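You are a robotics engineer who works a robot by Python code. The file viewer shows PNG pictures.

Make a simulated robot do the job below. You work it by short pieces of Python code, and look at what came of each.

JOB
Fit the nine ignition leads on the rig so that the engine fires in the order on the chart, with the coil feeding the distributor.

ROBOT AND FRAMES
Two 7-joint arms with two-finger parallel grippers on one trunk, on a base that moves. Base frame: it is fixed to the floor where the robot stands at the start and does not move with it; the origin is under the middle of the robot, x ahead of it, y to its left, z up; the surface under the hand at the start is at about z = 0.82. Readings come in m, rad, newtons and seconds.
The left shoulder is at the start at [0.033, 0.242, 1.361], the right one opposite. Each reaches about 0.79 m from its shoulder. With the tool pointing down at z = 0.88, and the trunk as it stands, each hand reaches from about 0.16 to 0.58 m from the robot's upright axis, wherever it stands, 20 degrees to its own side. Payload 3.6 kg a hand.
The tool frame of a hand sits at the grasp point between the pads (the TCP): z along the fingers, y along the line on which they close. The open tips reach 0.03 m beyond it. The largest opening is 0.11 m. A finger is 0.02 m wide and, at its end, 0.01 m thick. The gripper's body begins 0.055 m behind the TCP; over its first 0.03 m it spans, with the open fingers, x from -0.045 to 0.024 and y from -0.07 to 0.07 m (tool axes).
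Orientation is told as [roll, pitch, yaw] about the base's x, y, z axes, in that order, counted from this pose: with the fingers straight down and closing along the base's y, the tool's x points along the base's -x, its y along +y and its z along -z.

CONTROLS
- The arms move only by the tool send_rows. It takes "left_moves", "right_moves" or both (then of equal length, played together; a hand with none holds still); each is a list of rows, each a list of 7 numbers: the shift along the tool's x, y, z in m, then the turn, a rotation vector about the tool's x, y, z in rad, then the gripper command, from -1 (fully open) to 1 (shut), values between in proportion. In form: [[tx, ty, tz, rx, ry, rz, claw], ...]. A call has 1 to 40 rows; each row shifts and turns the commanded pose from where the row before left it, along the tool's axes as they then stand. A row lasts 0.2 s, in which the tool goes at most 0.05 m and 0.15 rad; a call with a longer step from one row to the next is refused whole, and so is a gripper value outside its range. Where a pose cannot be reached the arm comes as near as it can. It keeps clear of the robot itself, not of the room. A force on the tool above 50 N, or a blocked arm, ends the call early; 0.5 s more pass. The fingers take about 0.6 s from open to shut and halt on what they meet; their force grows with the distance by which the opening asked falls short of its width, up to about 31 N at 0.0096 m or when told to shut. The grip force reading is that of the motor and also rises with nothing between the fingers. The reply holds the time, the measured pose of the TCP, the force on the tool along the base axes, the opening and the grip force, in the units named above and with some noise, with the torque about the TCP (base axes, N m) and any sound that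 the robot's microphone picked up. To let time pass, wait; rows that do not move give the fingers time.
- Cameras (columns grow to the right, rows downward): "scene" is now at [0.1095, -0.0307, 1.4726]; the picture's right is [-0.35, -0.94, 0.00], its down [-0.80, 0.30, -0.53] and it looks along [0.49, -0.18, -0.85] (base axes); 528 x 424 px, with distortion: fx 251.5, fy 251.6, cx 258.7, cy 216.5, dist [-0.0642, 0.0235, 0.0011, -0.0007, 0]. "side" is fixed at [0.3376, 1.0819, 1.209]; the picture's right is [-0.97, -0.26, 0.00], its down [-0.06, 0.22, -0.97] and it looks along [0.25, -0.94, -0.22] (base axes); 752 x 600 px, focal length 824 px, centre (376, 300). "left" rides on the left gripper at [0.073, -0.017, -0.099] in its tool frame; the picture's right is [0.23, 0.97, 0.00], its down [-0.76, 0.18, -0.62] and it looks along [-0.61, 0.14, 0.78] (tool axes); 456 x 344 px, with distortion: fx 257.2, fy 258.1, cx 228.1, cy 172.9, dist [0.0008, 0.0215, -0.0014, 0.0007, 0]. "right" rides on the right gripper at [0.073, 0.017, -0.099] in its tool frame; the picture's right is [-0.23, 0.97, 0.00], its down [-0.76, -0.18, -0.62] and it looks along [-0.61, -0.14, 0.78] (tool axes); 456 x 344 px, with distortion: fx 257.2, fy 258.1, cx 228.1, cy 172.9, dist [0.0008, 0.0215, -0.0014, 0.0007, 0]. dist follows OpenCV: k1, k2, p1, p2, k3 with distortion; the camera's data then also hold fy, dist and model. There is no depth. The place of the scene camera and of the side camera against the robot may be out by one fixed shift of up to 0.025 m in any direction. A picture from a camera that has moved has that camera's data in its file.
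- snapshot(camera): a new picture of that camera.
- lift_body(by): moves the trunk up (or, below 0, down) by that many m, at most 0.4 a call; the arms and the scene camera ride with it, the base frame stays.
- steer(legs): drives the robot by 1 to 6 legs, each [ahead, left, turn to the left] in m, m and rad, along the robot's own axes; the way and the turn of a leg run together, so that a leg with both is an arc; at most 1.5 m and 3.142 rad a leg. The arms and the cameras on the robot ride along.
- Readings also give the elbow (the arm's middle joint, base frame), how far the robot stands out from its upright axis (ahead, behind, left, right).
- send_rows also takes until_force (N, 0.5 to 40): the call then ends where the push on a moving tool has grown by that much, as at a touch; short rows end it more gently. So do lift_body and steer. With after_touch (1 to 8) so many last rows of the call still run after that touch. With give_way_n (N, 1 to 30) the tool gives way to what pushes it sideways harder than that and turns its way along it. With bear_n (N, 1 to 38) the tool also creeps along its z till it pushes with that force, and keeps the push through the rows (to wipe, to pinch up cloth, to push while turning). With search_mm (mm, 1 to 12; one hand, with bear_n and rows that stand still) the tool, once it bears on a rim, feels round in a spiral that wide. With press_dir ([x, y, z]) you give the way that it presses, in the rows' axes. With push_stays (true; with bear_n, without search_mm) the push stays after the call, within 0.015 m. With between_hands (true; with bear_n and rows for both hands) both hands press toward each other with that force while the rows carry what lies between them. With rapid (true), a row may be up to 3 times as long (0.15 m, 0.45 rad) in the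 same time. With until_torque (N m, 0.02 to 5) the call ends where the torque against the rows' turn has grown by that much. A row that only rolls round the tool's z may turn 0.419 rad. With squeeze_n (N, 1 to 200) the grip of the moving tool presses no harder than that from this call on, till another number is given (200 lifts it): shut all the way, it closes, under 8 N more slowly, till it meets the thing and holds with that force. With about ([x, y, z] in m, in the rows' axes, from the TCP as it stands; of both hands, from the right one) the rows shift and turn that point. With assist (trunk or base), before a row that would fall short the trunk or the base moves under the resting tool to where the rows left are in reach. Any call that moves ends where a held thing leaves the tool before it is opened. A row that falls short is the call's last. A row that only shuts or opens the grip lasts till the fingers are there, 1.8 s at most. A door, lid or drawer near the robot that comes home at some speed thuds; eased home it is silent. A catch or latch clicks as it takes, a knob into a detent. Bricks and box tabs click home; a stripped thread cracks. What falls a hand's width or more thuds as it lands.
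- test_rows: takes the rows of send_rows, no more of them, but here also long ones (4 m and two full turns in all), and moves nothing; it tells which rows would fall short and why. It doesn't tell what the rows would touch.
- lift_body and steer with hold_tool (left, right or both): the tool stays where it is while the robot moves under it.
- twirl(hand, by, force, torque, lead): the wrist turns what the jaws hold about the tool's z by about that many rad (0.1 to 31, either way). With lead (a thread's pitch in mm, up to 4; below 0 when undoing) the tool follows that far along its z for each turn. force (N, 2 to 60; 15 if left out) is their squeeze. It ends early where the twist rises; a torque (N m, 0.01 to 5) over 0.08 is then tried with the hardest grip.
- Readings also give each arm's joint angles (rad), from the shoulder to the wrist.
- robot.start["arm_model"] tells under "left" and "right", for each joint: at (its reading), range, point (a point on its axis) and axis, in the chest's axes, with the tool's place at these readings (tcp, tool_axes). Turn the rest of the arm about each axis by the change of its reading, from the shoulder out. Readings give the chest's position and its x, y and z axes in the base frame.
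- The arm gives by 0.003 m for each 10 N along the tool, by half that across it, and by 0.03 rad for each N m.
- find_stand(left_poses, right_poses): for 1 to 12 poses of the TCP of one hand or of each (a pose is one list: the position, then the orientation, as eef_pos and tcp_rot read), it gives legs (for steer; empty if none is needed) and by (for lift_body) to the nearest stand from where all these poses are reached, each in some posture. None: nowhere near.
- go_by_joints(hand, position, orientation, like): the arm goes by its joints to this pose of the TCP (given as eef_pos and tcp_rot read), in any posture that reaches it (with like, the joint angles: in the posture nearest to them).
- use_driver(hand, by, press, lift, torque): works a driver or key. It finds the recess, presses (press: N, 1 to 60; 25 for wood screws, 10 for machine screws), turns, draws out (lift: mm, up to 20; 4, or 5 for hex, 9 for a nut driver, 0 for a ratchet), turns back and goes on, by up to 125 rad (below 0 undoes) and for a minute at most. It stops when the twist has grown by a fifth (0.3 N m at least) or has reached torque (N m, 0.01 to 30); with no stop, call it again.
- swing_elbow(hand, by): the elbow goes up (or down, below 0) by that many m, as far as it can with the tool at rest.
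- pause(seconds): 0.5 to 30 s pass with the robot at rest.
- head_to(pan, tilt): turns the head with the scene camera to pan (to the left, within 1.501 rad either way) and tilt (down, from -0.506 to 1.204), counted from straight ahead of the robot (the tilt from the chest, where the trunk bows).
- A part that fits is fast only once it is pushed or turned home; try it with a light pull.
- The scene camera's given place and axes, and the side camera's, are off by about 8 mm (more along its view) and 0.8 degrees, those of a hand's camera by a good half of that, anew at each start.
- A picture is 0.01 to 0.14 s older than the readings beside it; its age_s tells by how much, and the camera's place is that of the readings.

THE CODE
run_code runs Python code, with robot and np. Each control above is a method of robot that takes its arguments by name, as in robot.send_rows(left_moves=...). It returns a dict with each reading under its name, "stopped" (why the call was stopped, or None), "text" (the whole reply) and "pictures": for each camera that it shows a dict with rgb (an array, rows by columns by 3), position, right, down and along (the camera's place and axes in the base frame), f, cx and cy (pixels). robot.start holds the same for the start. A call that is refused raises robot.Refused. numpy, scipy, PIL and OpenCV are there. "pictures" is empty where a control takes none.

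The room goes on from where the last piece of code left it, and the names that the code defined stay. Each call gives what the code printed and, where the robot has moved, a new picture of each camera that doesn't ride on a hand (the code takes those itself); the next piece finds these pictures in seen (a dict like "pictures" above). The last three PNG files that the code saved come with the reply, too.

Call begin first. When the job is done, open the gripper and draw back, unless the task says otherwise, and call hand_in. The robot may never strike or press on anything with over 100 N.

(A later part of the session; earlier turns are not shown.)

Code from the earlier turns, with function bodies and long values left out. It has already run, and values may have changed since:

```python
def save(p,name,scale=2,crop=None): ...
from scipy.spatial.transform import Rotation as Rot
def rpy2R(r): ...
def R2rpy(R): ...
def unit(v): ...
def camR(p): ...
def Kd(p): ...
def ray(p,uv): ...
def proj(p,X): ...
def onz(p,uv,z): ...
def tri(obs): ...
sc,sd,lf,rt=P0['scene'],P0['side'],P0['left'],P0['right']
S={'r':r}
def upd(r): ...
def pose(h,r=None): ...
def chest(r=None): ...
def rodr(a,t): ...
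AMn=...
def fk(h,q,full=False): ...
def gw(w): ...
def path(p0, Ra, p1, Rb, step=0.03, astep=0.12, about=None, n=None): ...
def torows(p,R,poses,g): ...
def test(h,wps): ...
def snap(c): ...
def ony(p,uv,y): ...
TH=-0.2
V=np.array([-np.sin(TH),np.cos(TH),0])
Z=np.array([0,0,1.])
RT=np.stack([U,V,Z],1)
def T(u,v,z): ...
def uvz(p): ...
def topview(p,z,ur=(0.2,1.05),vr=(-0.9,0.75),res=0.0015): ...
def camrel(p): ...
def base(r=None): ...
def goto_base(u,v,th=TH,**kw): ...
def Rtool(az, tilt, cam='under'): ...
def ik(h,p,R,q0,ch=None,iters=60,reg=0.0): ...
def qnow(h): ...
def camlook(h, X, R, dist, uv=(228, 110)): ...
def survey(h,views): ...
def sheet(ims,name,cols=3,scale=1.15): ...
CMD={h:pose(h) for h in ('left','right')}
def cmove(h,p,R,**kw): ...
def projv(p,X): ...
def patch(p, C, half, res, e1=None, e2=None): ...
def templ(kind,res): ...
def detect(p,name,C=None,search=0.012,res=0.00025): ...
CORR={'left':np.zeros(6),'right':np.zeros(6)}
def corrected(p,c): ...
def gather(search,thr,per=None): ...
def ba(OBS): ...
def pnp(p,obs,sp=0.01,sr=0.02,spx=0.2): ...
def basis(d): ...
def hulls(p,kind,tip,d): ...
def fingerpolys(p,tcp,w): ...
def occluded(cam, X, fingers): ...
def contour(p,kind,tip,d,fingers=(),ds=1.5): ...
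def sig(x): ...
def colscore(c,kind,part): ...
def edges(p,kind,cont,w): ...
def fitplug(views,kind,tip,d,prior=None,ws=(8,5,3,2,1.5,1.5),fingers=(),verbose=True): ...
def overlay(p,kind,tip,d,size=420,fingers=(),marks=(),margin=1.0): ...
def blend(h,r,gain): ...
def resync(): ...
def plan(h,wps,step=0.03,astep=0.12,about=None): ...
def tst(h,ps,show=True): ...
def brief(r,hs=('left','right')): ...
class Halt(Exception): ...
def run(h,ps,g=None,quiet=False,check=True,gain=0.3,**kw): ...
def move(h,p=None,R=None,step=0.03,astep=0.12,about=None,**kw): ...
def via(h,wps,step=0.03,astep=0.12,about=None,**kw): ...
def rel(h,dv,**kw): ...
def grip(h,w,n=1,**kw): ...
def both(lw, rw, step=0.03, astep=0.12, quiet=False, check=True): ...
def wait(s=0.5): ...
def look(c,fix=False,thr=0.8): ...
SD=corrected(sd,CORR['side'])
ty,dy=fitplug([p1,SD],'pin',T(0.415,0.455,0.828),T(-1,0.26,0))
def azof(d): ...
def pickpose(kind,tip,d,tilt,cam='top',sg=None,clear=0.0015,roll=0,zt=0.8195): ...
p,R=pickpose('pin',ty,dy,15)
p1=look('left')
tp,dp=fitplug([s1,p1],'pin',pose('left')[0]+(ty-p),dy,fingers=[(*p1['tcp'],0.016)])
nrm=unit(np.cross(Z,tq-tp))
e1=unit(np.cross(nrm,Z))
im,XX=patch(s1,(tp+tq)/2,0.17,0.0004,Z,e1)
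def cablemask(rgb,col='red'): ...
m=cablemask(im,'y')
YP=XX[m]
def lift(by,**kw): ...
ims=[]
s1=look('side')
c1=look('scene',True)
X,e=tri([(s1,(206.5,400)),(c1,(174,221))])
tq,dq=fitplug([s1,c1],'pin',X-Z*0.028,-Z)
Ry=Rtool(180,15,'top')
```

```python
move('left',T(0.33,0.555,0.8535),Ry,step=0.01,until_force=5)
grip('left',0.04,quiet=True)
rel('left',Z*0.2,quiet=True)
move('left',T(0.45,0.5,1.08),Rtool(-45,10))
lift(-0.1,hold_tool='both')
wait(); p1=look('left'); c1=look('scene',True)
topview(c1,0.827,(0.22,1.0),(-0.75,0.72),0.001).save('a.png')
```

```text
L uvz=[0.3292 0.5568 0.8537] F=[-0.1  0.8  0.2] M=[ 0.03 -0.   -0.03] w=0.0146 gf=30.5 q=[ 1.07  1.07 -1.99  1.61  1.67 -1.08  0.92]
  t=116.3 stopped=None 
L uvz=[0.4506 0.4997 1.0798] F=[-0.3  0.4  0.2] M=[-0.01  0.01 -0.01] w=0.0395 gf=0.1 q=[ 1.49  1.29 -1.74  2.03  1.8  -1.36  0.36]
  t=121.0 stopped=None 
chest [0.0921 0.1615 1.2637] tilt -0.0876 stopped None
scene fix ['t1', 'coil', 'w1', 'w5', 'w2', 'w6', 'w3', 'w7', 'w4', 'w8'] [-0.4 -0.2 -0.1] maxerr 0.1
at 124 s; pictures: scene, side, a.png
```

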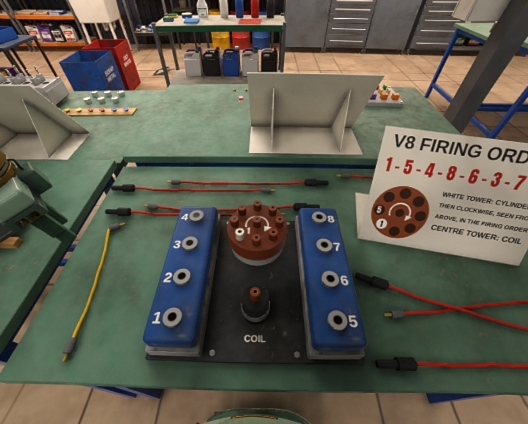

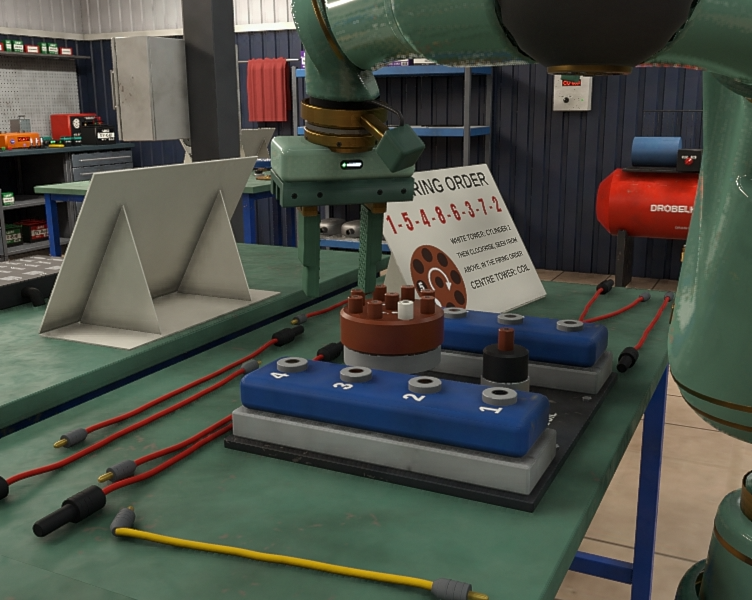

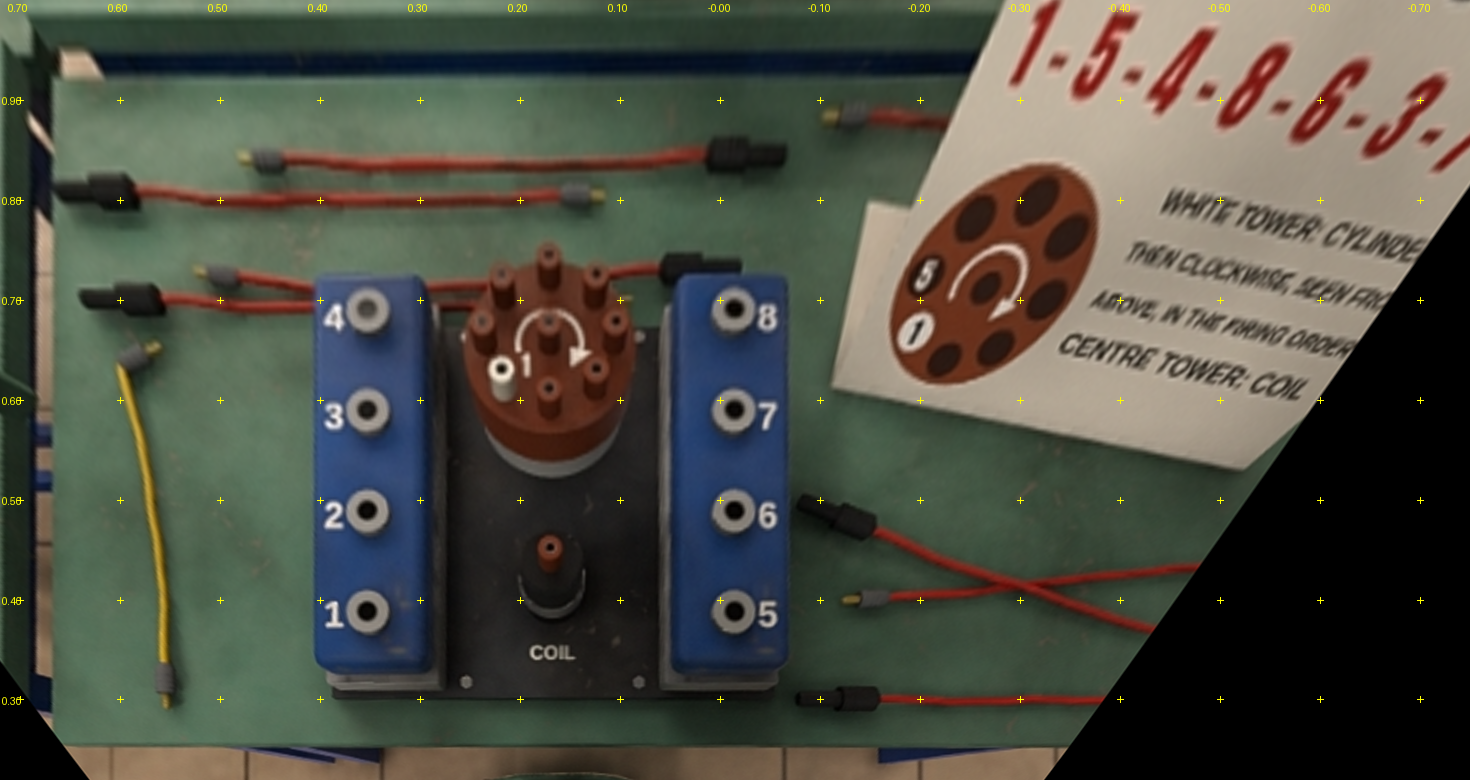

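```python
SC0=corrected(sc,CORR['scene']); s1=look('side')
def tr2(name,*obs):
    X,e=tri(obs); print(name,uvz(X),e); return X
cTL=tr2('chartTL',(SC0,(816/3-.5,251/3-.5)),(SD,(359,179)),(c1,(386,126)))
cTR=tr2('chartTR',(SC0,(1268/3-.5,268/3-.5)),(SD,(486,163.5)))
cBR=tr2('chartBR',(SC0,(1185/3-.5,570/3-.5)),(SD,(546,294)))
print('chartBL',uvz(onz(c1,(358,237),0.822)),'rearL',uvz(onz(c1,(356,194),0.822)))
tr2('back chart top L',(SD,(93,173)),(c1,(248,72))); tr2('back chart top R',(SD,(255,157)),(c1,(383,76)))
tr2('back chart base L',(SD,(130,349)),(c1,(249,153))); tr2('back chart base R',(SD,(279,292)),(c1,(362,155)))
for uv in [(112,168),(10,338)]: print('left bench edge at z .86',uvz(onz(c1,uv,0.86)))
for uv in [(125,158),(330,162)]: print('back bench edge at z .86',uvz(onz(c1,uv,0.86)))
tr2('head corner NL',(SD,(530,466)),(c1,(143.5,352))); print('head corner FL',uvz(onz(SD,(232,410),0.87)))
for nm,uv in dict(covNL=(144,343),covNR=(192,345),covFL=(180,208),covFR=(216,208)).items(): print(nm,uvz(onz(c1,uv,0.9)))
# gripper outline from the side camera, in the tool's y=-0.06 / 0 planes
t,R=pose('left')
im,X=patch(s1,t-R[:,2]*0.1,0.16,0.0004,-R[:,2],R[:,1]); save(im,'a.png',1)
# torso silhouette
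for uv in [(668,385),(672,300),(690,250),(700,415),(740,436),(705,100)]:
    o,d=ray(s1,uv); k=(0.16-o@V)/(d@V); print('torso',uvz(o+k*d))
```

```text
chartTL [ 0.7625 -0.1427  1.0833] [1.2, 1.6, 1.0]
chartTR [ 0.6776 -0.5514  1.086 ] [1.2, 1.2]
chartBR [ 0.5322 -0.5264  0.8241] [0.1, 0.1]
chartBL [ 0.6203 -0.1161  0.822 ] rearL [ 0.7957 -0.1523  0.822 ]
back chart top L [1.0221 0.2039 1.1133] [0.7, 0.7]
back chart top R [ 1.0204 -0.2099  1.1109] [1.4, 1.4]
back chart base L [0.9758 0.2061 0.8508] [0.8, 0.8]
back chart base R [ 0.9768 -0.2102  0.8512] [1.9, 1.9]
left bench edge at z .86 [0.8709 0.6732 0.86  ]
left bench edge at z .86 [0.3241 0.6606 0.86  ]
back bench edge at z .86 [0.9283 0.6489 0.86  ]
back bench edge at z .86 [ 0.9147 -0.0788  0.86  ]
head corner NL [0.3075 0.3787 0.8644] [0.9, 0.9]
head corner FL [0.6543 0.3897 0.87  ]
covNL [0.3141 0.367  0.9   ]
covNR [0.3137 0.2785 0.9   ]
covFL [0.6497 0.3747 0.9   ]
covFR [0.6513 0.2781 0.9   ]
torso [0.21   0.16   0.8928]
torso [0.2128 0.16   0.9929]
torso [0.1982 0.16   1.0507]
torso [0.1732 0.16   0.8623]
torso [0.1298 0.16   0.8445]
torso [0.1955 0.16   1.2105]
at 124 s; pictures: a.png
```

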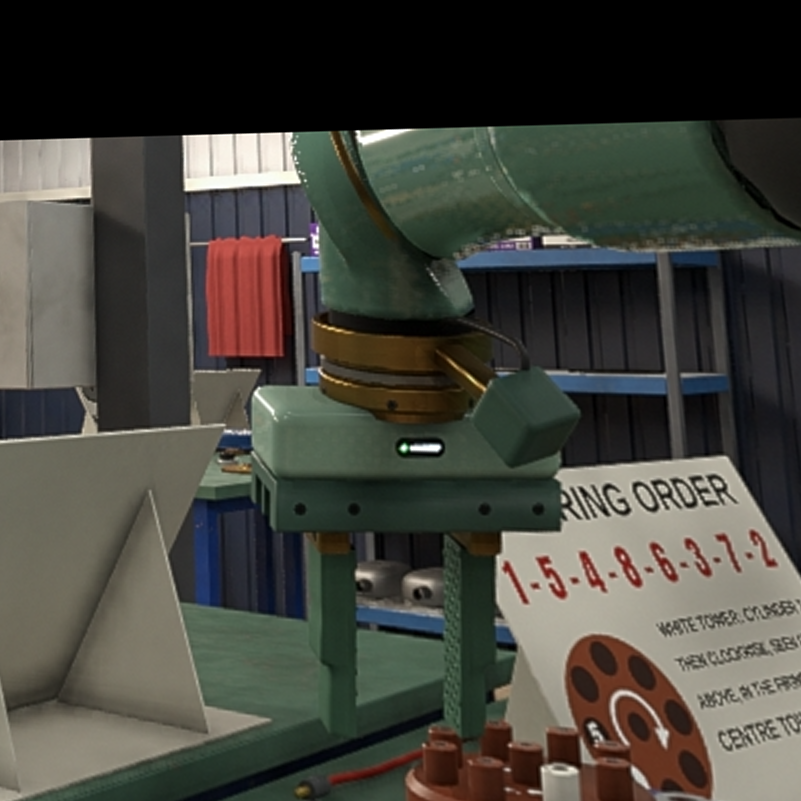

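```python
def sdbox(P,lo,hi):
    q=np.maximum(np.array(lo)-P,P-np.array(hi)); return np.linalg.norm(np.maximum(q,0),axis=-1)+np.minimum(q.max(-1),0)
def sdcyl(P,c,r,zt):
    q=np.stack([np.linalg.norm(P[:,:2]-c,axis=1)-r,P[:,2]-zt],1); return np.linalg.norm(np.maximum(q,0),axis=1)+np.minimum(q.max(1),0)
cb=np.array([0.6203,-0.1161,0.82]); ce1=unit(np.array([0.5322,-0.5264,0.82])-cb); ce2=unit(np.array([0.7625,-0.1427,1.085])-cb); ce2=unit(ce2-ce1*(ce1@ce2)); ce3=np.cross(ce1,ce2)
if ce3[0]<0: ce3=-ce3
ceh=unit([ce3[0],ce3[1],0])
EXTRA=[]
def envd(X):
    P=X@RT; D={}
    D['table']=sdbox(P,[0.257,-0.77,0.78],[0.93,0.67,0.82]); D['lbench']=sdbox(P,[0.15,0.68,0.8],[0.93,2,0.86]); D['bbench']=sdbox(P,[0.935,-0.7,0.8],[1.7,2,0.852])
    D['bchart']=sdbox(P,[1.015,-0.21,0.85],[1.2,0.21,1.115]); D['drum']=sdbox(P,[0.45,0.78,0.85],[0.75,1.1,0.97])
    Q=P-cb; D['chart']=np.minimum(sdbox(np.stack([Q@ce1,Q@ce2,Q@ce3],1),[0,0,0],[0.42,0.302,0.005]),sdbox(np.stack([Q@ce1,Q@ceh,Q[:,2]],1),[0.07,0.1,0],[0.35,0.18,0.2]))
    for nm,vc in(('L',0.3225),('R',0.0125)):
        D['bank'+nm]=np.minimum(sdbox(P,[0.305,vc-0.058,0.82],[0.668,vc+0.058,0.87]),sdbox(P,[0.312,vc-0.046,0.82],[0.66,vc+0.046,0.909]))
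        D['bank'+nm]=np.minimum(D['bank'+nm],sdbox(P,[0.34,vc-0.018,0.82],[0.633,vc+0.018,0.915]))
    D['dist']=sdcyl(P,[0.5566,0.1675],0.062,0.97); D['coil']=np.minimum(sdcyl(P,[0.4016,0.1675],0.027,0.918),sdcyl(P,[0.4016,0.1675],0.01,0.94))
    for nm,c,r,zt in EXTRA: D[nm]=sdcyl(P,c,r,zt)
    return D
def toolspheres(h,w=0.04):
    L=[];sgn=-1 if h=='left' else 1
    for y in(-0.048,-0.024,0,0.024,0.048):
        for x,z in((-0.033,-0.085),(0.012,-0.068),(-0.012,-0.068),(0.012,-0.093),(-0.033,-0.095)): L.append((x,y,z,0.015))
    L+=[(0,0,-0.12,0.038),(0,0,-0.15,0.04),(0.085,sgn*0.02,-0.114,0.027),(0.055,sgn*0.012,-0.125,0.012)]
    for sg in(1,-1):
        for z in(-0.04,-0.02): L.append((0,sg*(w/2+0.007),z,0.012))
    return np.array(L)
def armspheres(h,q,ch=None,w=0.04):
    c,Rc=ch or chest(); p,R,P,A=fk(h,q,True); P=c+P@Rc.T; p=c+Rc@p; R=Rc@R; A=A@Rc.T
    X=[];r=[];nm=[]
    for f in np.linspace(0.2,1,5): X.append(P[1]*(1-f)+P[3]*f); r.append(0.058); nm.append('upper')
    for f in np.linspace(0.15,1,7): X.append(P[3]*(1-f)+P[5]*f); r.append(0.045); nm.append('fore')
    X.append(P[5]); r.append(0.058); nm.append('wrist')
    L=toolspheres(h,w); X+=list(p+L[:,:3]@R.T); r+=list(L[:,3]); nm+=['hand']*len(L)
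    return np.array(X),np.array(r),nm
def clearance(h,q,ch=None,w=0.04,parts=None):
    X,r,nm=armspheres(h,q,ch,w); D=envd(X); best=(9,None,None)
    for k,d in D.items():
        d=d-r
        if parts: d=np.where([n in parts for n in nm],d,9)
        i=d.argmin()
        if d[i]<best[0]: best=(round(float(d[i]),3),k,nm[i])
    return best
def toolclear(h,p,R,w=0.04):
    L=toolspheres(h,w); L=np.vstack([L,[0,0,-0.19,0.058]]); D=envd(p+L[:,:3]@R.T); o=[(round(float((d-L[:,3]).min()),3),k) for k,d in D.items()]; return sorted(o)[:2]
def chestat(u,v,dth,zc):
    fw=np.interp(zc,[1.065,1.165,1.263,1.36,1.46,1.56],[0.098,0.06,0.032,0.015,0.005,0.0]); tl=np.interp(zc,[1.065,1.165,1.263,1.36,1.46,1.56],[0.28,0.169,0.087,0.037,0.012,0.0])
    Rz=Rot.from_euler('z',TH+np.radians(dth)).as_matrix(); return T(u,v,zc)+Rz@[fw,0,0],Rz@Rot.from_euler('y',tl).as_matrix()
rng_=np.random.default_rng(0)
def iksols(h,p,R,ch=None,n=12,branch=None):
    out=[]
    for i in range(n):
        b=branch or rng_.choice([-1,1])
        q0=np.array([rng_.uniform(0.6,2),rng_.uniform(0.2,1.3),rng_.uniform(-2,-0.6),rng_.uniform(0.8,2),b*rng_.uniform(1.2,2.6),-b*rng_.uniform(1,2.2),rng_.uniform(-2.5,2.5)])
        q,e1,e2=ik(h,p,R,q0,ch,50)
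        if e1<0.001 and e2<0.01: out.append(q)
    return out
def margin(h,q): r=AMn[h]['rng']; return float(np.minimum(q-r[:,0],r[:,1]-q).min())
def shoulder(h,ch): return ch[0]+ch[1]@AMn[h]['pt'][1]
tH,dH=fitplug([s1,c1],'pin',T(0.884,-0.103,0.828),V); print(uvz(tH),uvz(dH))
for tilt,roll in[(0,0),(-30,0),(-30,20),(-30,-20),(-40,-15),(-40,15)]:
    p,R=pickpose('pin',tH,dH,tilt,'top',roll=roll); print(tilt,roll,'wrist',uvz(p-0.19*R[:,2]),toolclear('right',p,R))
```

```text
fit pin ['side: n=29/36 mad=0.29', 'scene: n=24/26 mad=0.25']
[ 0.8834 -0.0999  0.8281] [0.0178 0.9998 0.0009]
contact length 20.0 mm
0 0 wrist [ 0.8829 -0.1288  1.041 ] [(0.019, 'bbench'), (0.039, 'table')]
contact length 16.2 mm
-30 0 wrist [ 0.8848 -0.0235  1.0165] [(0.018, 'bbench'), (0.037, 'table')]
contact length 16.2 mm
-30 20 wrist [ 0.9492 -0.0246  1.0052] [(0.001, 'bbench'), (0.008, 'bchart')]
contact length 16.2 mm
-30 -20 wrist [ 0.8203 -0.0223  1.0052] [(0.026, 'table'), (0.035, 'bbench')]
contact length 14.2 mm
-40 -15 wrist [0.8418 0.0068 0.9902] [(0.025, 'table'), (0.028, 'bbench')]
contact length 14.2 mm
-40 15 wrist [0.9287 0.0053 0.9902] [(0.002, 'bbench'), (0.025, 'table')]
at 124 s; pictures: none, as the robot has not moved
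```

```python
def pickpose(kind,tip,d,tilt,cam='top',sg=None,clear=0.0015,roll=0,zt=0.8195,w=0.03,show=True):
    sg=sg or {'pin':0.029,'boot':0.058}[kind]
    R=Rtool(azof(d),tilt,cam); dh=unit([d[0],d[1],0]); c=tip-d*sg
    R=Rot.from_rotvec(dh*np.radians(roll)).as_matrix()@R
    up=unit(-R[:,2]+dh*(R[:,2]@dh))   # in the fingers' mid-plane, across the plug
    cor=np.array([[x,y,0.03] for x in(-.01,.01) for y in(-w/2-.01,w/2+.01)])@R.T
    k=(zt+clear-cor[:,2].min()-c[2])/up[2]; p=c+up*k; ss=np.arange(-0.08,0.08,0.0002)
    L=(c+ss[:,None]*dh-p)@R; ins=(np.abs(L[:,0])<=0.01)&(L[:,2]<=0.03)
    m=ss[ins].mean()
    if show: print('contact length',round(ins.sum()*0.2,1),'mm; mid',L[ins].mean(0))
    return p-dh*m,R
for tilt,roll in[(-20,0),(-30,0),(-20,-8)]:
    p,R=pickpose('pin',tH,dH,tilt,'top',roll=roll)
    for zc,ub in[(1.263,0.11),(1.2,0.08)]:
        for dth in(45,60,75):
            for vb in(0.1,0.2):
                ch=chestat(ub,vb,dth,zc); dist=np.linalg.norm(shoulder('right',ch)-(p-0.19*R[:,2]))
                if dist>0.6: print(tilt,roll,zc,dth,vb,'far',round(dist,3)); continue
                ss=iksols('right',p,R,ch,6,-1)
                b=max([(min(clearance('right',q,ch,parts=('upper','fore','wrist'))[0],0.05)+0.1*min(margin('right',q),0.3),i) for i,q in enumerate(ss)],default=None)
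                print(tilt,roll,zc,dth,vb,round(dist,3),None if b is None else (clearance('right',ss[b[1]],ch,parts=('upper','fore','wrist')),ss[b[1]].round(2)))
```

```text
contact length 21.2 mm; mid [0.     0.     0.0261]
-20 0 1.263 45 0.1 far 0.612
-20 0 1.263 45 0.2 far 0.624
-20 0 1.263 60 0.1 0.592 ((0.051, 'chart', 'fore'), array([ 1.04,  1.29, -2.03,  0.58, -1.4 ,  1.16, -1.57]))
-20 0 1.263 60 0.2 far 0.613
-20 0 1.263 75 0.1 0.593 ((0.073, 'bchart', 'wrist'), array([ 0.65,  1.4 , -2.46,  0.56, -0.29,  0.96, -1.9 ]))
-20 0 1.263 75 0.2 far 0.625
-20 0 1.2 45 0.1 far 0.609
-20 0 1.2 45 0.2 far 0.622
-20 0 1.2 60 0.1 0.592 ((0.05, 'chart', 'fore'), array([ 1.36,  1.37, -2.15,  0.58, -1.52,  1.31, -1.69]))
-20 0 1.2 60 0.2 far 0.616
-20 0 1.2 75 0.1 0.599 ((0.073, 'bchart', 'wrist'), array([ 0.42,  1.49, -2.04,  0.43, -0.5 ,  1.17, -2.  ]))
-20 0 1.2 75 0.2 far 0.633
contact length 16.2 mm; mid [0.003  0.     0.0259]
-30 0 1.263 45 0.1 far 0.618
-30 0 1.263 45 0.2 far 0.625
-30 0 1.263 60 0.1 0.595 ((0.073, 'chart', 'fore'), array([ 0.9 ,  1.22, -1.7 ,  0.53, -1.83,  1.33, -1.48]))
-30 0 1.263 60 0.2 far 0.611
-30 0 1.263 75 0.1 0.593 ((0.073, 'bchart', 'wrist'), array([ 0.52,  1.4 , -2.06,  0.57, -0.9 ,  1.01, -1.58]))
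-30 0 1.263 75 0.2 far 0.619
-30 0 1.2 45 0.1 far 0.612
-30 0 1.2 45 0.2 far 0.621
-30 0 1.2 60 0.1 0.593 ((0.065, 'chart', 'fore'), array([ 0.76,  1.32, -1.06,  0.57, -2.32,  1.58, -1.66]))
-30 0 1.2 60 0.2 far 0.611
-30 0 1.2 75 0.1 0.596 ((0.073, 'bchart', 'wrist'), array([ 0.54,  1.49, -1.95,  0.5 , -0.97,  1.16, -1.74]))
-30 0 1.2 75 0.2 far 0.625
contact length 11.2 mm; mid [0.0048 0.     0.0281]
-20 -8 1.263 45 0.1 0.585 ((0.027, 'chart', 'fore'), array([ 1.32,  1.04, -2.11,  0.68, -1.73,  1.13, -1.3 ]))
-20 -8 1.263 45 0.2 0.598 ((0.051, 'chart', 'fore'), array([ 0.87,  1.11, -1.22,  0.45, -2.13,  1.22, -1.64]))
-20 -8 1.263 60 0.1 0.565 ((0.037, 'chart', 'fore'), array([ 1.24,  1.44, -2.18,  0.9 , -1.6 ,  0.95, -1.2 ]))
-20 -8 1.263 60 0.2 0.588 ((0.064, 'chart', 'fore'), array([ 0.75,  1.43, -1.94,  0.64, -1.11,  0.83, -1.6 ]))
-20 -8 1.263 75 0.1 0.568 ((0.067, 'chart', 'fore'), array([ 0.9 ,  1.58, -2.42,  0.88, -0.71,  0.63, -1.5 ]))
-20 -8 1.263 75 0.2 far 0.601
-20 -8 1.2 45 0.1 0.581 ((0.023, 'chart', 'fore'), array([ 1.55,  1.13, -2.11,  0.74, -1.86,  1.28, -1.4 ]))
-20 -8 1.2 45 0.2 0.595 ((0.054, 'chart', 'fore'), array([ 1.44,  1.18, -2.16,  0.52, -1.58,  1.17, -1.67]))
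-20 -8 1.2 60 0.1 0.565 ((0.029, 'chart', 'fore'), array([ 1.49,  1.55, -2.11,  0.91, -1.82,  1.18, -1.36]))
-20 -8 1.2 60 0.2 0.591 ((0.063, 'chart', 'fore'), array([ 1.05,  1.53, -2.02,  0.6 , -1.26,  1.01, -1.73]))
-20 -8 1.2 75 0.1 0.573 ((0.064, 'chart', 'fore'), array([ 0.85,  1.71, -2.16,  0.83, -0.87,  0.82, -1.61]))
-20 -8 1.2 75 0.2 far 0.609
at 124 s; pictures: none, as the robot has not moved
```

```python
both([(T(0.36,0.44,1.12),Rtool(-30,10))],[(T(0.42,-0.12,1.15),Rtool(-130,10))])
goto_base(0.06,0.11,TH+np.radians(60)); resync(); brief(S['r'])
upd(robot.head_to(pan=-np.radians(70),tilt=0.7))
s1=look('side')
```

```text
TEST left hand would fall short: row 7 (row 7: joint 4 at its end (1 is at the shoulder); short by 0.013 m and 0.035 rad; the last pose is in reach with the trunk moved by -0.1 m; with assist the robot looks for a place from which the rows are in reach)
Traceback (most recent call last):
  File "code28", line 2, in <module>
    both([(T(0.36,0.44,1.12),Rtool(-30,10))],[(T(0.42,-0.12,1.15),Rtool(-130,10))])
    ~~~~^^^^^^^^^^^^^^^^^^^^^^^^^^^^^^^^^^^^^^^^^^^^^^^^^^^^^^^^^^^^^^^^^^^^^^^^^^^
  File "code18", line 57, in both
    if 'every row is in reach' not in t['text']: print('TEST',t['text']); raise Halt('not in reach')
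                                                                          ^^^^^^^^^^^^^^^^^^^^^^^^^^
Halt: not in reach
at 124 s; pictures: scene, side
```

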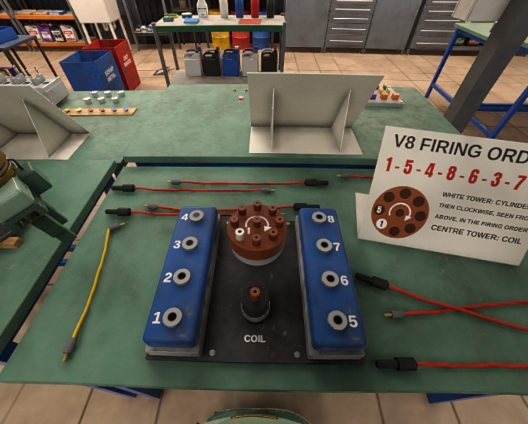

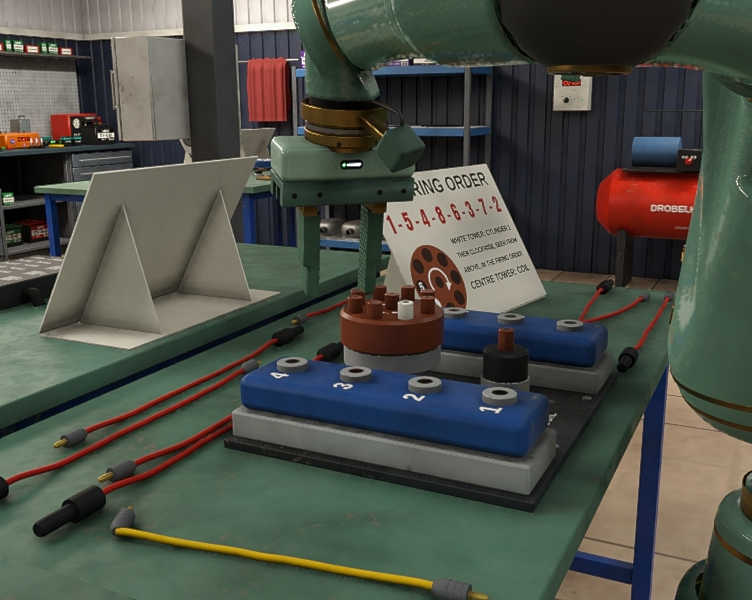

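```python
both([(T(0.43,0.45,1.12),Rtool(-30,10))],[(T(0.44,-0.12,1.15),Rtool(-130,10))])
print(uvz(S['r']['right_elbow']),uvz(S['r']['left_elbow']))
goto_base(0.06,0.11,TH+np.radians(60)); resync(); brief(S['r'])
upd(robot.head_to(pan=-np.radians(70),tilt=0.7))
s1=look('side')
```

```text
L uvz=[0.4308 0.4491 1.1183] F=[-0.6 -0.   0.4] M=[-0.01 -0.    0.02] w=0.0395 gf=0.0 q=[ 1.88  1.28 -1.65  2.3   2.18 -1.78  1.05]
R uvz=[ 0.44   -0.1204  1.1495] F=[-1.  -0.2  0.5] M=[ 0.03  0.03 -0.03] w=0.1098 gf=0.1 q=[ 1.76  1.02 -1.43  2.07 -2.34  2.47 -0.75]
  t=125.6 stopped=None 
[ 0.2998 -0.3283  1.282 ] [0.2255 0.6929 1.283 ]
base uv [0.0559 0.1029] h 0.852 stopped None chest [0.0759 0.1405 1.2623]
L uvz=[-0.0057  0.5743  1.1166] F=[-0.1  0.4 -0.3] M=[-0.01  0.01 -0.01] w=0.0395 gf=0.1 q=[ 1.88  1.28 -1.65  2.3   2.18 -1.78  1.04]
R uvz=[0.4946 0.2993 1.1498] F=[-0.3  0.5 -0.4] M=[-0.01 -0.01  0.  ] w=0.1098 gf=0.0 q=[ 1.75  1.02 -1.42  2.07 -2.34  2.47 -0.75]
  t=129.7 stopped=None
at 132 s; pictures: scene, side
```

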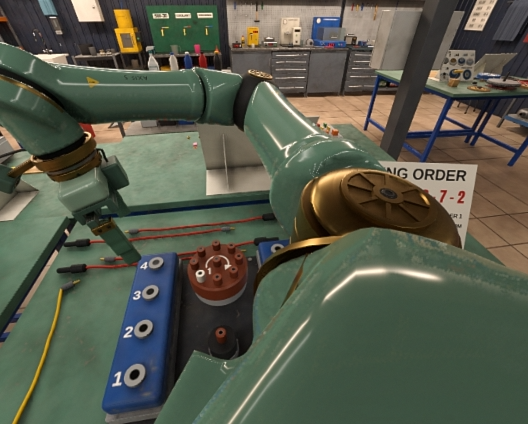

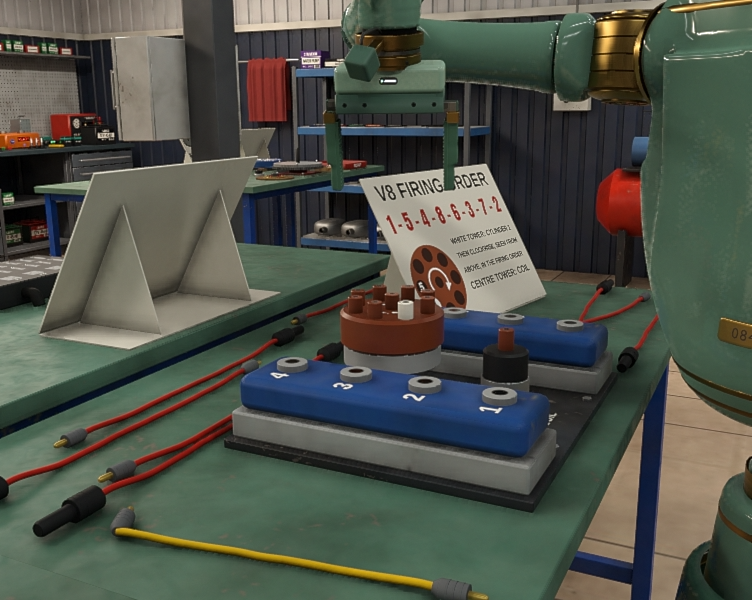

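```python
for uv in [(645,230),(655,310),(668,355),(700,400),(712,545),(680,590)]:
    o,d=ray(s1,uv); k=(0.08-o@V)/(d@V); print('torso',uvz(o+k*d))
goto_base(0.115,0.10,base()[2]); resync()
pH,RH=pickpose('pin',tH,dH,-22,'top',roll=-4,w=0.032)
print(uvz(pH),np.linalg.norm(shoulder('right',chest())-(pH-0.19*RH[:,2])))
grip('right',0.032,quiet=True)
def simq(h,ps,q=None,ch=None,w=0.04):
    q=qnow(h) if q is None else q; worst=(9,); mm=9; err=0
    for p,R in ps:
        q,e1,e2=ik(h,p,R,q,ch); worst=min(worst,clearance(h,q,ch,w)); mm=min(mm,margin(h,q)); err=max(err,e1)
    print('sim',h,'clear',worst,'margin',round(mm,2),'err',round(err,4),'q',q.round(2)); return q
wps=[(T(0.72,0.15,1.08),RH),(pH+T(-0.02,0.03,0.14),RH)]
simq('right',plan('right',wps+[(pH+Z*0.04,RH),(pH,RH)])); tst('right',plan('right',wps+[(pH+Z*0.04,RH),(pH,RH)]))
```

```text
torso [0.2584 0.08   1.058 ]
torso [0.2402 0.08   0.96  ]
torso [0.221  0.08   0.9047]
torso [0.1799 0.08   0.8524]
torso [0.1508 0.08   0.6625]
torso [0.1838 0.08   0.5893]
base uv [0.1183 0.1052] h 0.848 stopped None chest [0.1326 0.1362 1.264 ]
contact length 15.0 mm; mid [ 0.003  -0.      0.0272]
[ 0.8812 -0.1214  0.8543] 0.574035937304368
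sim right clear (0.024, 'bbench', 'hand') margin 0.08 err 0.0002 q [ 1.41  1.37 -2.49  0.85 -1.41  0.97 -1.3 ]
at 134 s; pictures: scene, side
```

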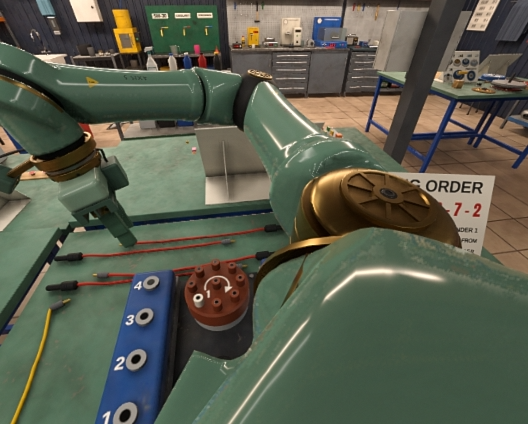

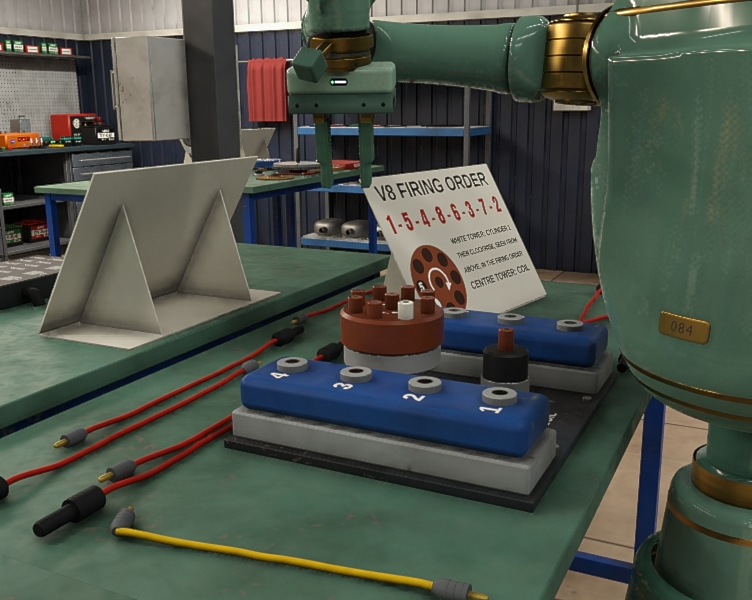

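```python
def cl(h): print('clear',h,clearance(h,qnow(h),w=S['r'][h+'_width']),clearance(h,qnow(h),parts=('upper','fore','wrist')),'chest z',S['r']['chest position'][2])
move('right',T(0.72,0.15,1.08),RH); cl('right')
move('right',pH+T(-0.02,0.07,0.15),RH); cl('right')
move('right',pH+T(-0.005,0.02,0.07),RH,step=0.02); cl('right')
wait(); p1=look('right'); s1=look('side')
tH,dH=fitplug([p1,s1],'pin',tH,dH); print(uvz(tH),uvz(dH))
save(p1,'a.png',2); sheet([overlay(q,'pin',tH,dH) for q in (p1,s1)],'b.png',2,1)
```

```text
R uvz=[0.7195 0.1494 1.081 ] F=[ 0.9 -0.4 -0.1] M=[ 0.   -0.02  0.02] w=0.0325 gf=0.0 q=[ 1.77  1.46 -1.71  1.88 -2.64  2.49 -1.06]
  t=136.1 stopped=None 
clear right (0.138, 'dist', 'hand') (0.167, 'chart', 'upper') chest z 1.2627
R uvz=[ 0.8626 -0.0525  1.0052] F=[-0.1 -0.5  0.1] M=[0.01 0.02 0.  ] w=0.0325 gf=0.0 q=[ 1.61  1.72 -1.78  1.36 -2.42  1.84 -1.39]
  t=138.3 stopped=None 
clear right (0.091, 'chart', 'hand') (0.115, 'chart', 'fore') chest z 1.2577
R uvz=[ 0.8774 -0.1033  0.9241] F=[ 0.3 -0.4  0.4] M=[-0.    0.01 -0.01] w=0.0325 gf=0.0 q=[ 1.5   1.63 -2.03  1.12 -2.06  1.4  -1.29]
  t=139.9 stopped=None 
clear right (0.065, 'chart', 'fore') (0.065, 'chart', 'fore') chest z 1.2577
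fit pin ['right: n=98/106 mad=0.39', 'side: n=29/36 mad=0.28']
[ 0.8839 -0.1016  0.8277] [ 0.0219  0.9998 -0.0029]
at 140 s; pictures: scene, side, a.png, b.png
```

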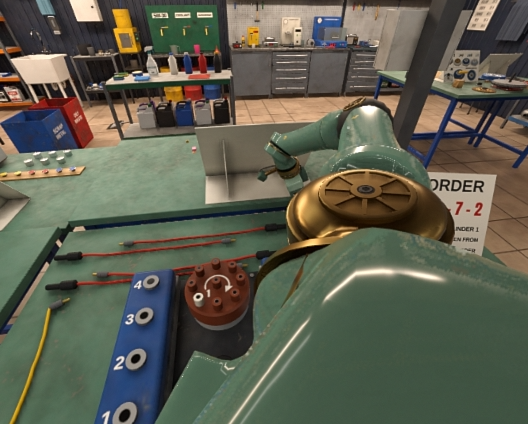

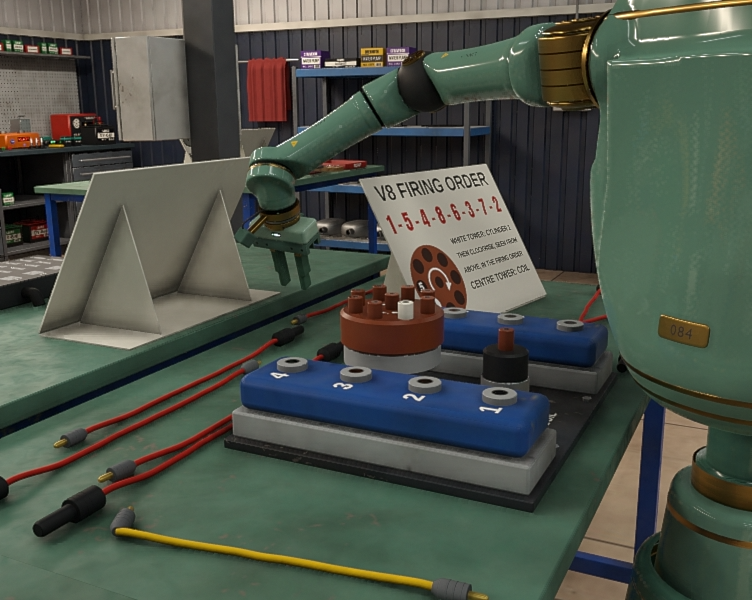

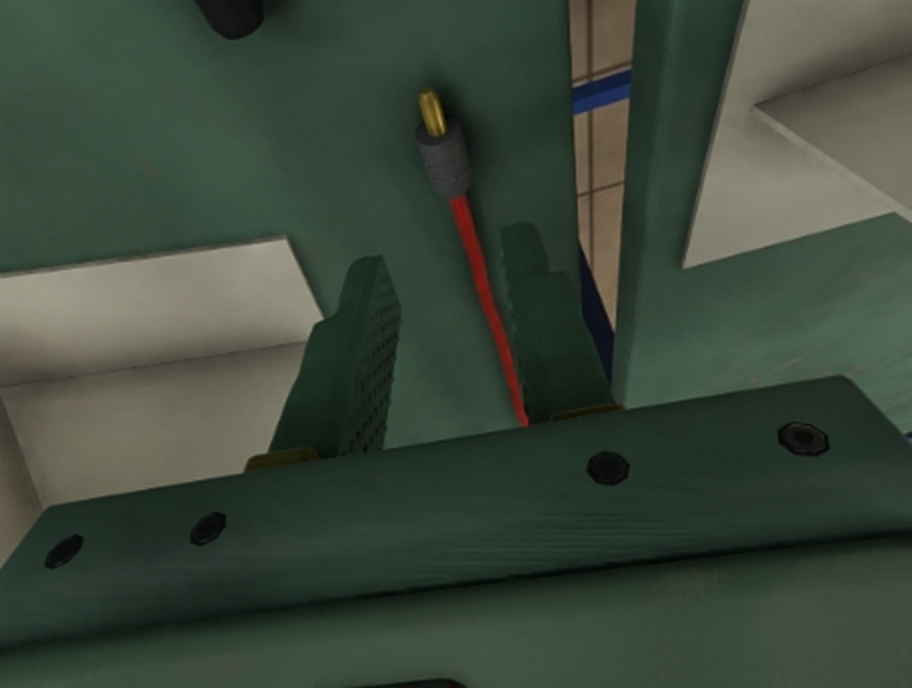

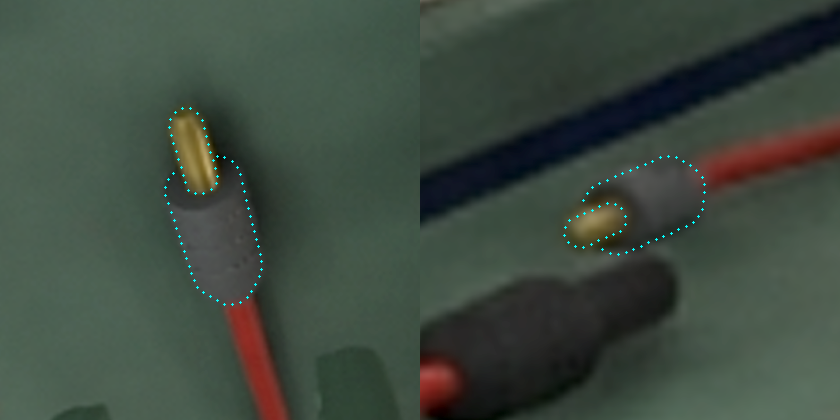

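```python
pH,RH=pickpose('pin',tH,dH,-22,'top',roll=-3,w=0.032,clear=0.001)
move('right',pH+Z*0.02,RH,step=0.015); cl('right')
r=move('right',pH,RH,step=0.004,until_force=5); cl('right')
grip('right',0)
rel('right',T(-0.003,0.03,0.06),step=0.015)
wait(); p1=look('right'); save(p1,'a.png',2)
```

```text
contact length 17.0 mm; mid [0.0022 0.     0.0268]
R uvz=[ 0.8827 -0.1228  0.8723] F=[ 0.5 -0.2  0.1] M=[-0.02 -0.01  0.01] w=0.0325 gf=0.1 q=[ 1.31  1.47 -2.16  0.89 -1.67  1.12 -1.32]
  t=141.7 stopped=None 
clear right (0.038, 'bbench', 'hand') (0.048, 'chart', 'fore') chest z 1.2577
R uvz=[ 0.8831 -0.1229  0.8537] F=[ 0.  -0.1  0.1] M=[ 0.03  0.06 -0.03] w=0.0325 gf=0.1 q=[ 1.2   1.41 -2.17  0.82 -1.53  1.05 -1.34]
  t=143.0 stopped=None 
clear right (0.025, 'bbench', 'hand') (0.048, 'chart', 'fore') chest z 1.2577
R uvz=[ 0.8833 -0.1228  0.8541] F=[ 0.7 -1.   0.6] M=[0.   0.   0.03] w=0.0148 gf=30.9 q=[ 1.2   1.4  -2.17  0.82 -1.53  1.06 -1.34]
  t=143.6 stopped=None 
R uvz=[ 0.8792 -0.0928  0.9119] F=[-0.1 -0.4 -0.2] M=[-0.01  0.02  0.01] w=0.0147 gf=31.0 q=[ 1.47  1.57 -2.05  1.07 -1.99  1.36 -1.28]
  t=145.1 stopped=None
at 146 s; pictures: scene, side, a.png
```

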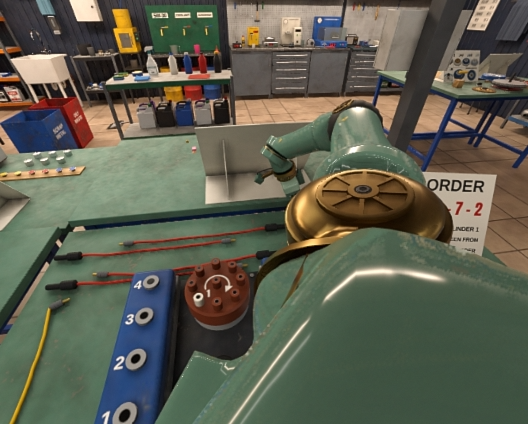

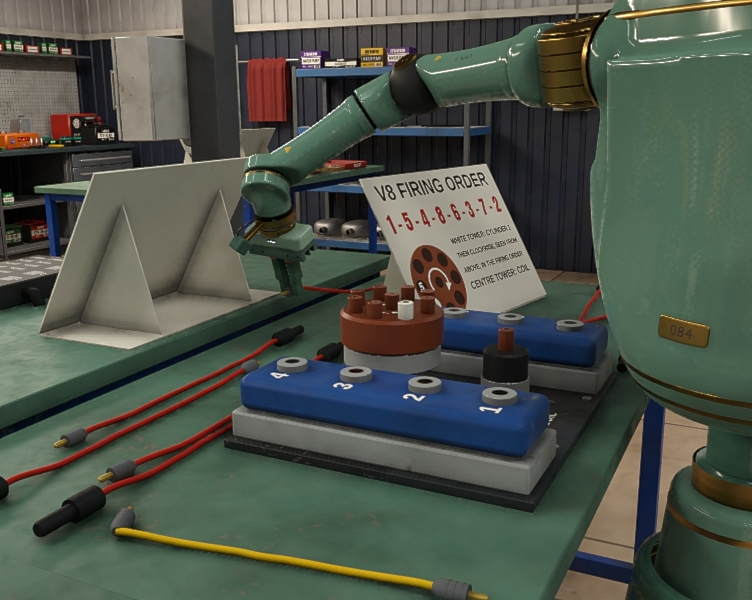

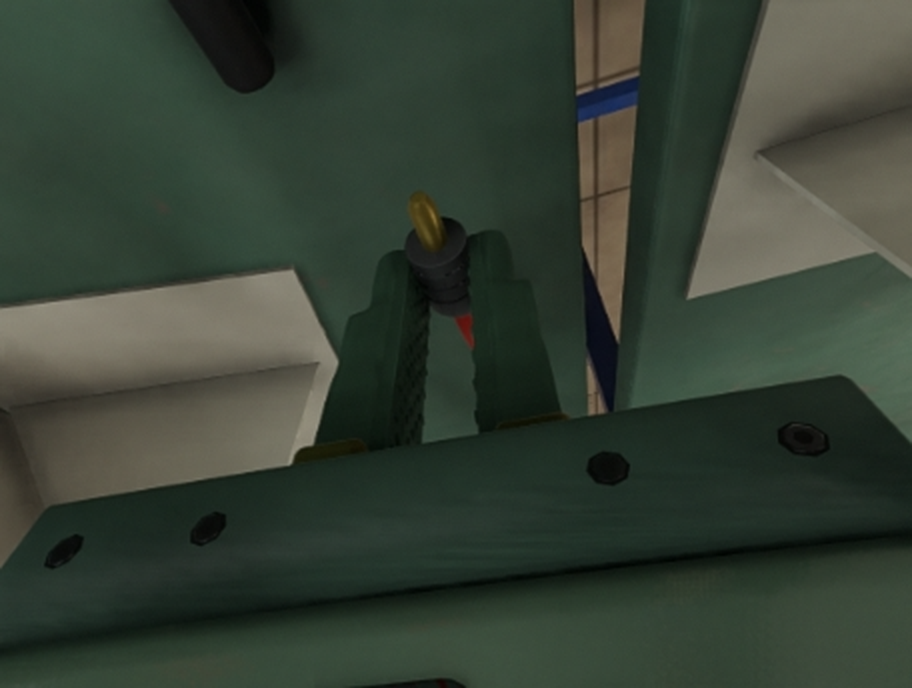

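```python
wps=[(T(0.875,0.03,1.02),Rtool(90,-5,'top')),(T(0.875,0.15,1.12),Rtool(90,15,'top'))]
wp2=[(T(0.86,0.22,1.27),Rtool(90,45,'top')),(T(0.80,0.22,1.42),Rtool(80,70,'top'))]
simq('right',plan('right',wps+wp2))
via('right',wps,step=0.02); cl('right'); s1=look('side'); save(s1,'a.png',1)
via('right',wp2[:1],step=0.02); cl('right')
```

```text
sim right clear (0.075, 'bchart', 'hand') margin 0.57 err 0.0 q [ 2.15  1.58 -1.24  1.52 -1.62  1.45 -0.72]
R uvz=[0.8753 0.15   1.1209] F=[-0.4  0.1  0.2] M=[-0.01 -0.02  0.01] w=0.0147 gf=31.1 q=[ 1.74  1.5  -1.51  1.21 -2.    1.84 -1.38]
  t=149.4 stopped=None 
clear right (0.1, 'bchart', 'hand') (0.169, 'chart', 'upper') chest z 1.2637
R uvz=[0.8606 0.2193 1.2699] F=[ 0.1 -0.2 -0.6] M=[ 0.    0.04 -0.01] w=0.0147 gf=31.3 q=[ 1.85  1.47 -1.27  1.2  -1.73  1.74 -1.26]
  t=151.6 stopped=None 
clear right (0.18, 'chart', 'upper') (0.18, 'chart', 'upper') chest z 1.2637
at 152 s; pictures: scene, side, a.png
```

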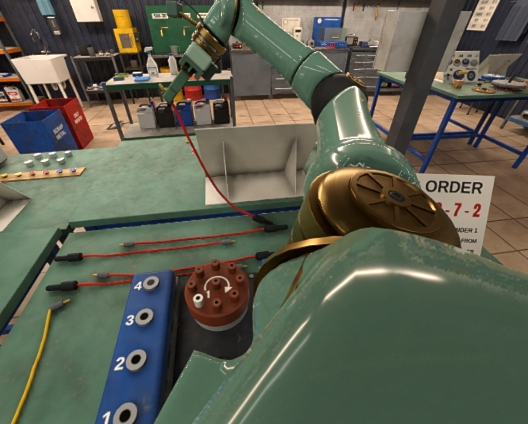

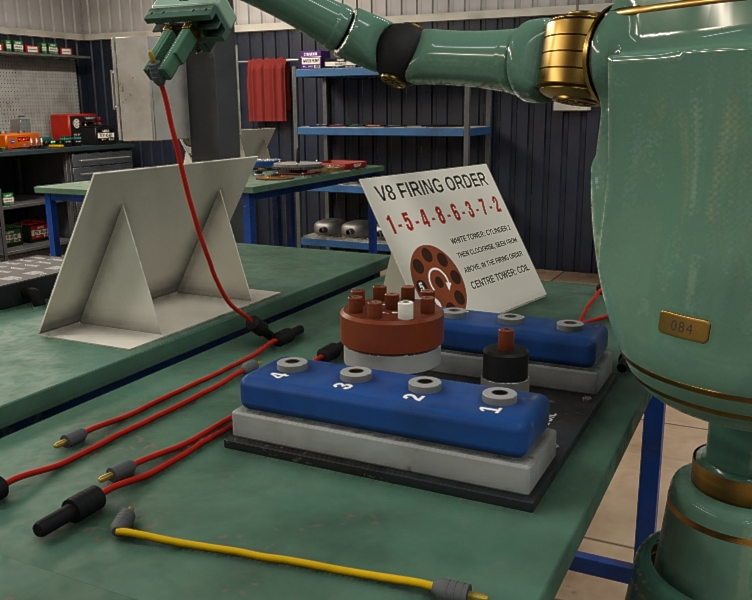

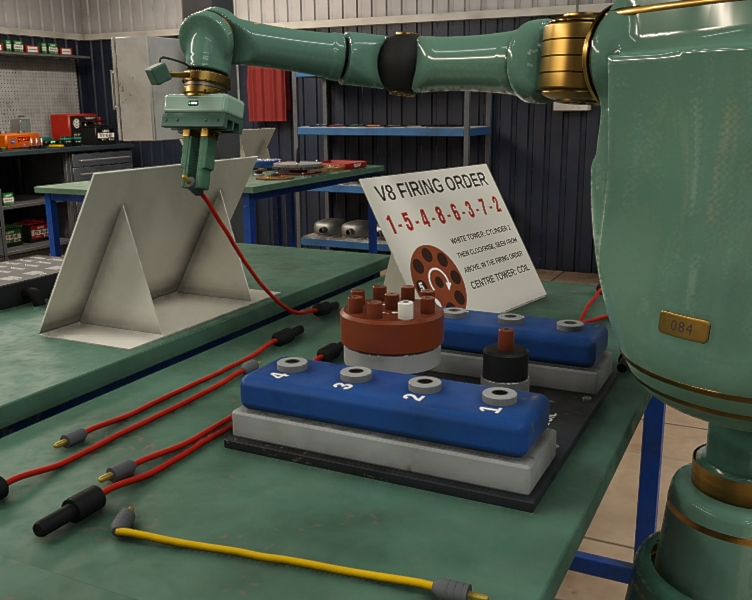

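```python
wps=[(T(0.83,0.17,1.40),Rtool(80,70,'top')),(T(0.76,0.22,1.53),Rtool(75,85,'top')),(T(0.50,0.46,1.56),Rtool(85,85,'top'))]
simq('right',plan('right',wps))
via('right',wps,step=0.02); wait(1)
s1=look('side'); save(s1,'a.png',1)
goto_base(0.03,0.16,base()[2]); resync()
```

```text
sim right clear (0.176, 'chart', 'upper') margin 0.54 err 0.0 q [ 2.18  0.8  -1.12  1.82 -2.33  1.31  0.42]
R uvz=[0.4997 0.4586 1.5613] F=[ 0.5 -0.5 -1.1] M=[-0.05 -0.02  0.03] w=0.0147 gf=31.0 q=[ 2.25  0.81 -1.2   1.81 -2.28  1.26  0.46]
  t=159.0 stopped=None 
base uv [0.0292 0.164 ] h 0.854 stopped None chest [0.0466 0.1889 1.2623]
at 163 s; pictures: scene, side, a.png
```

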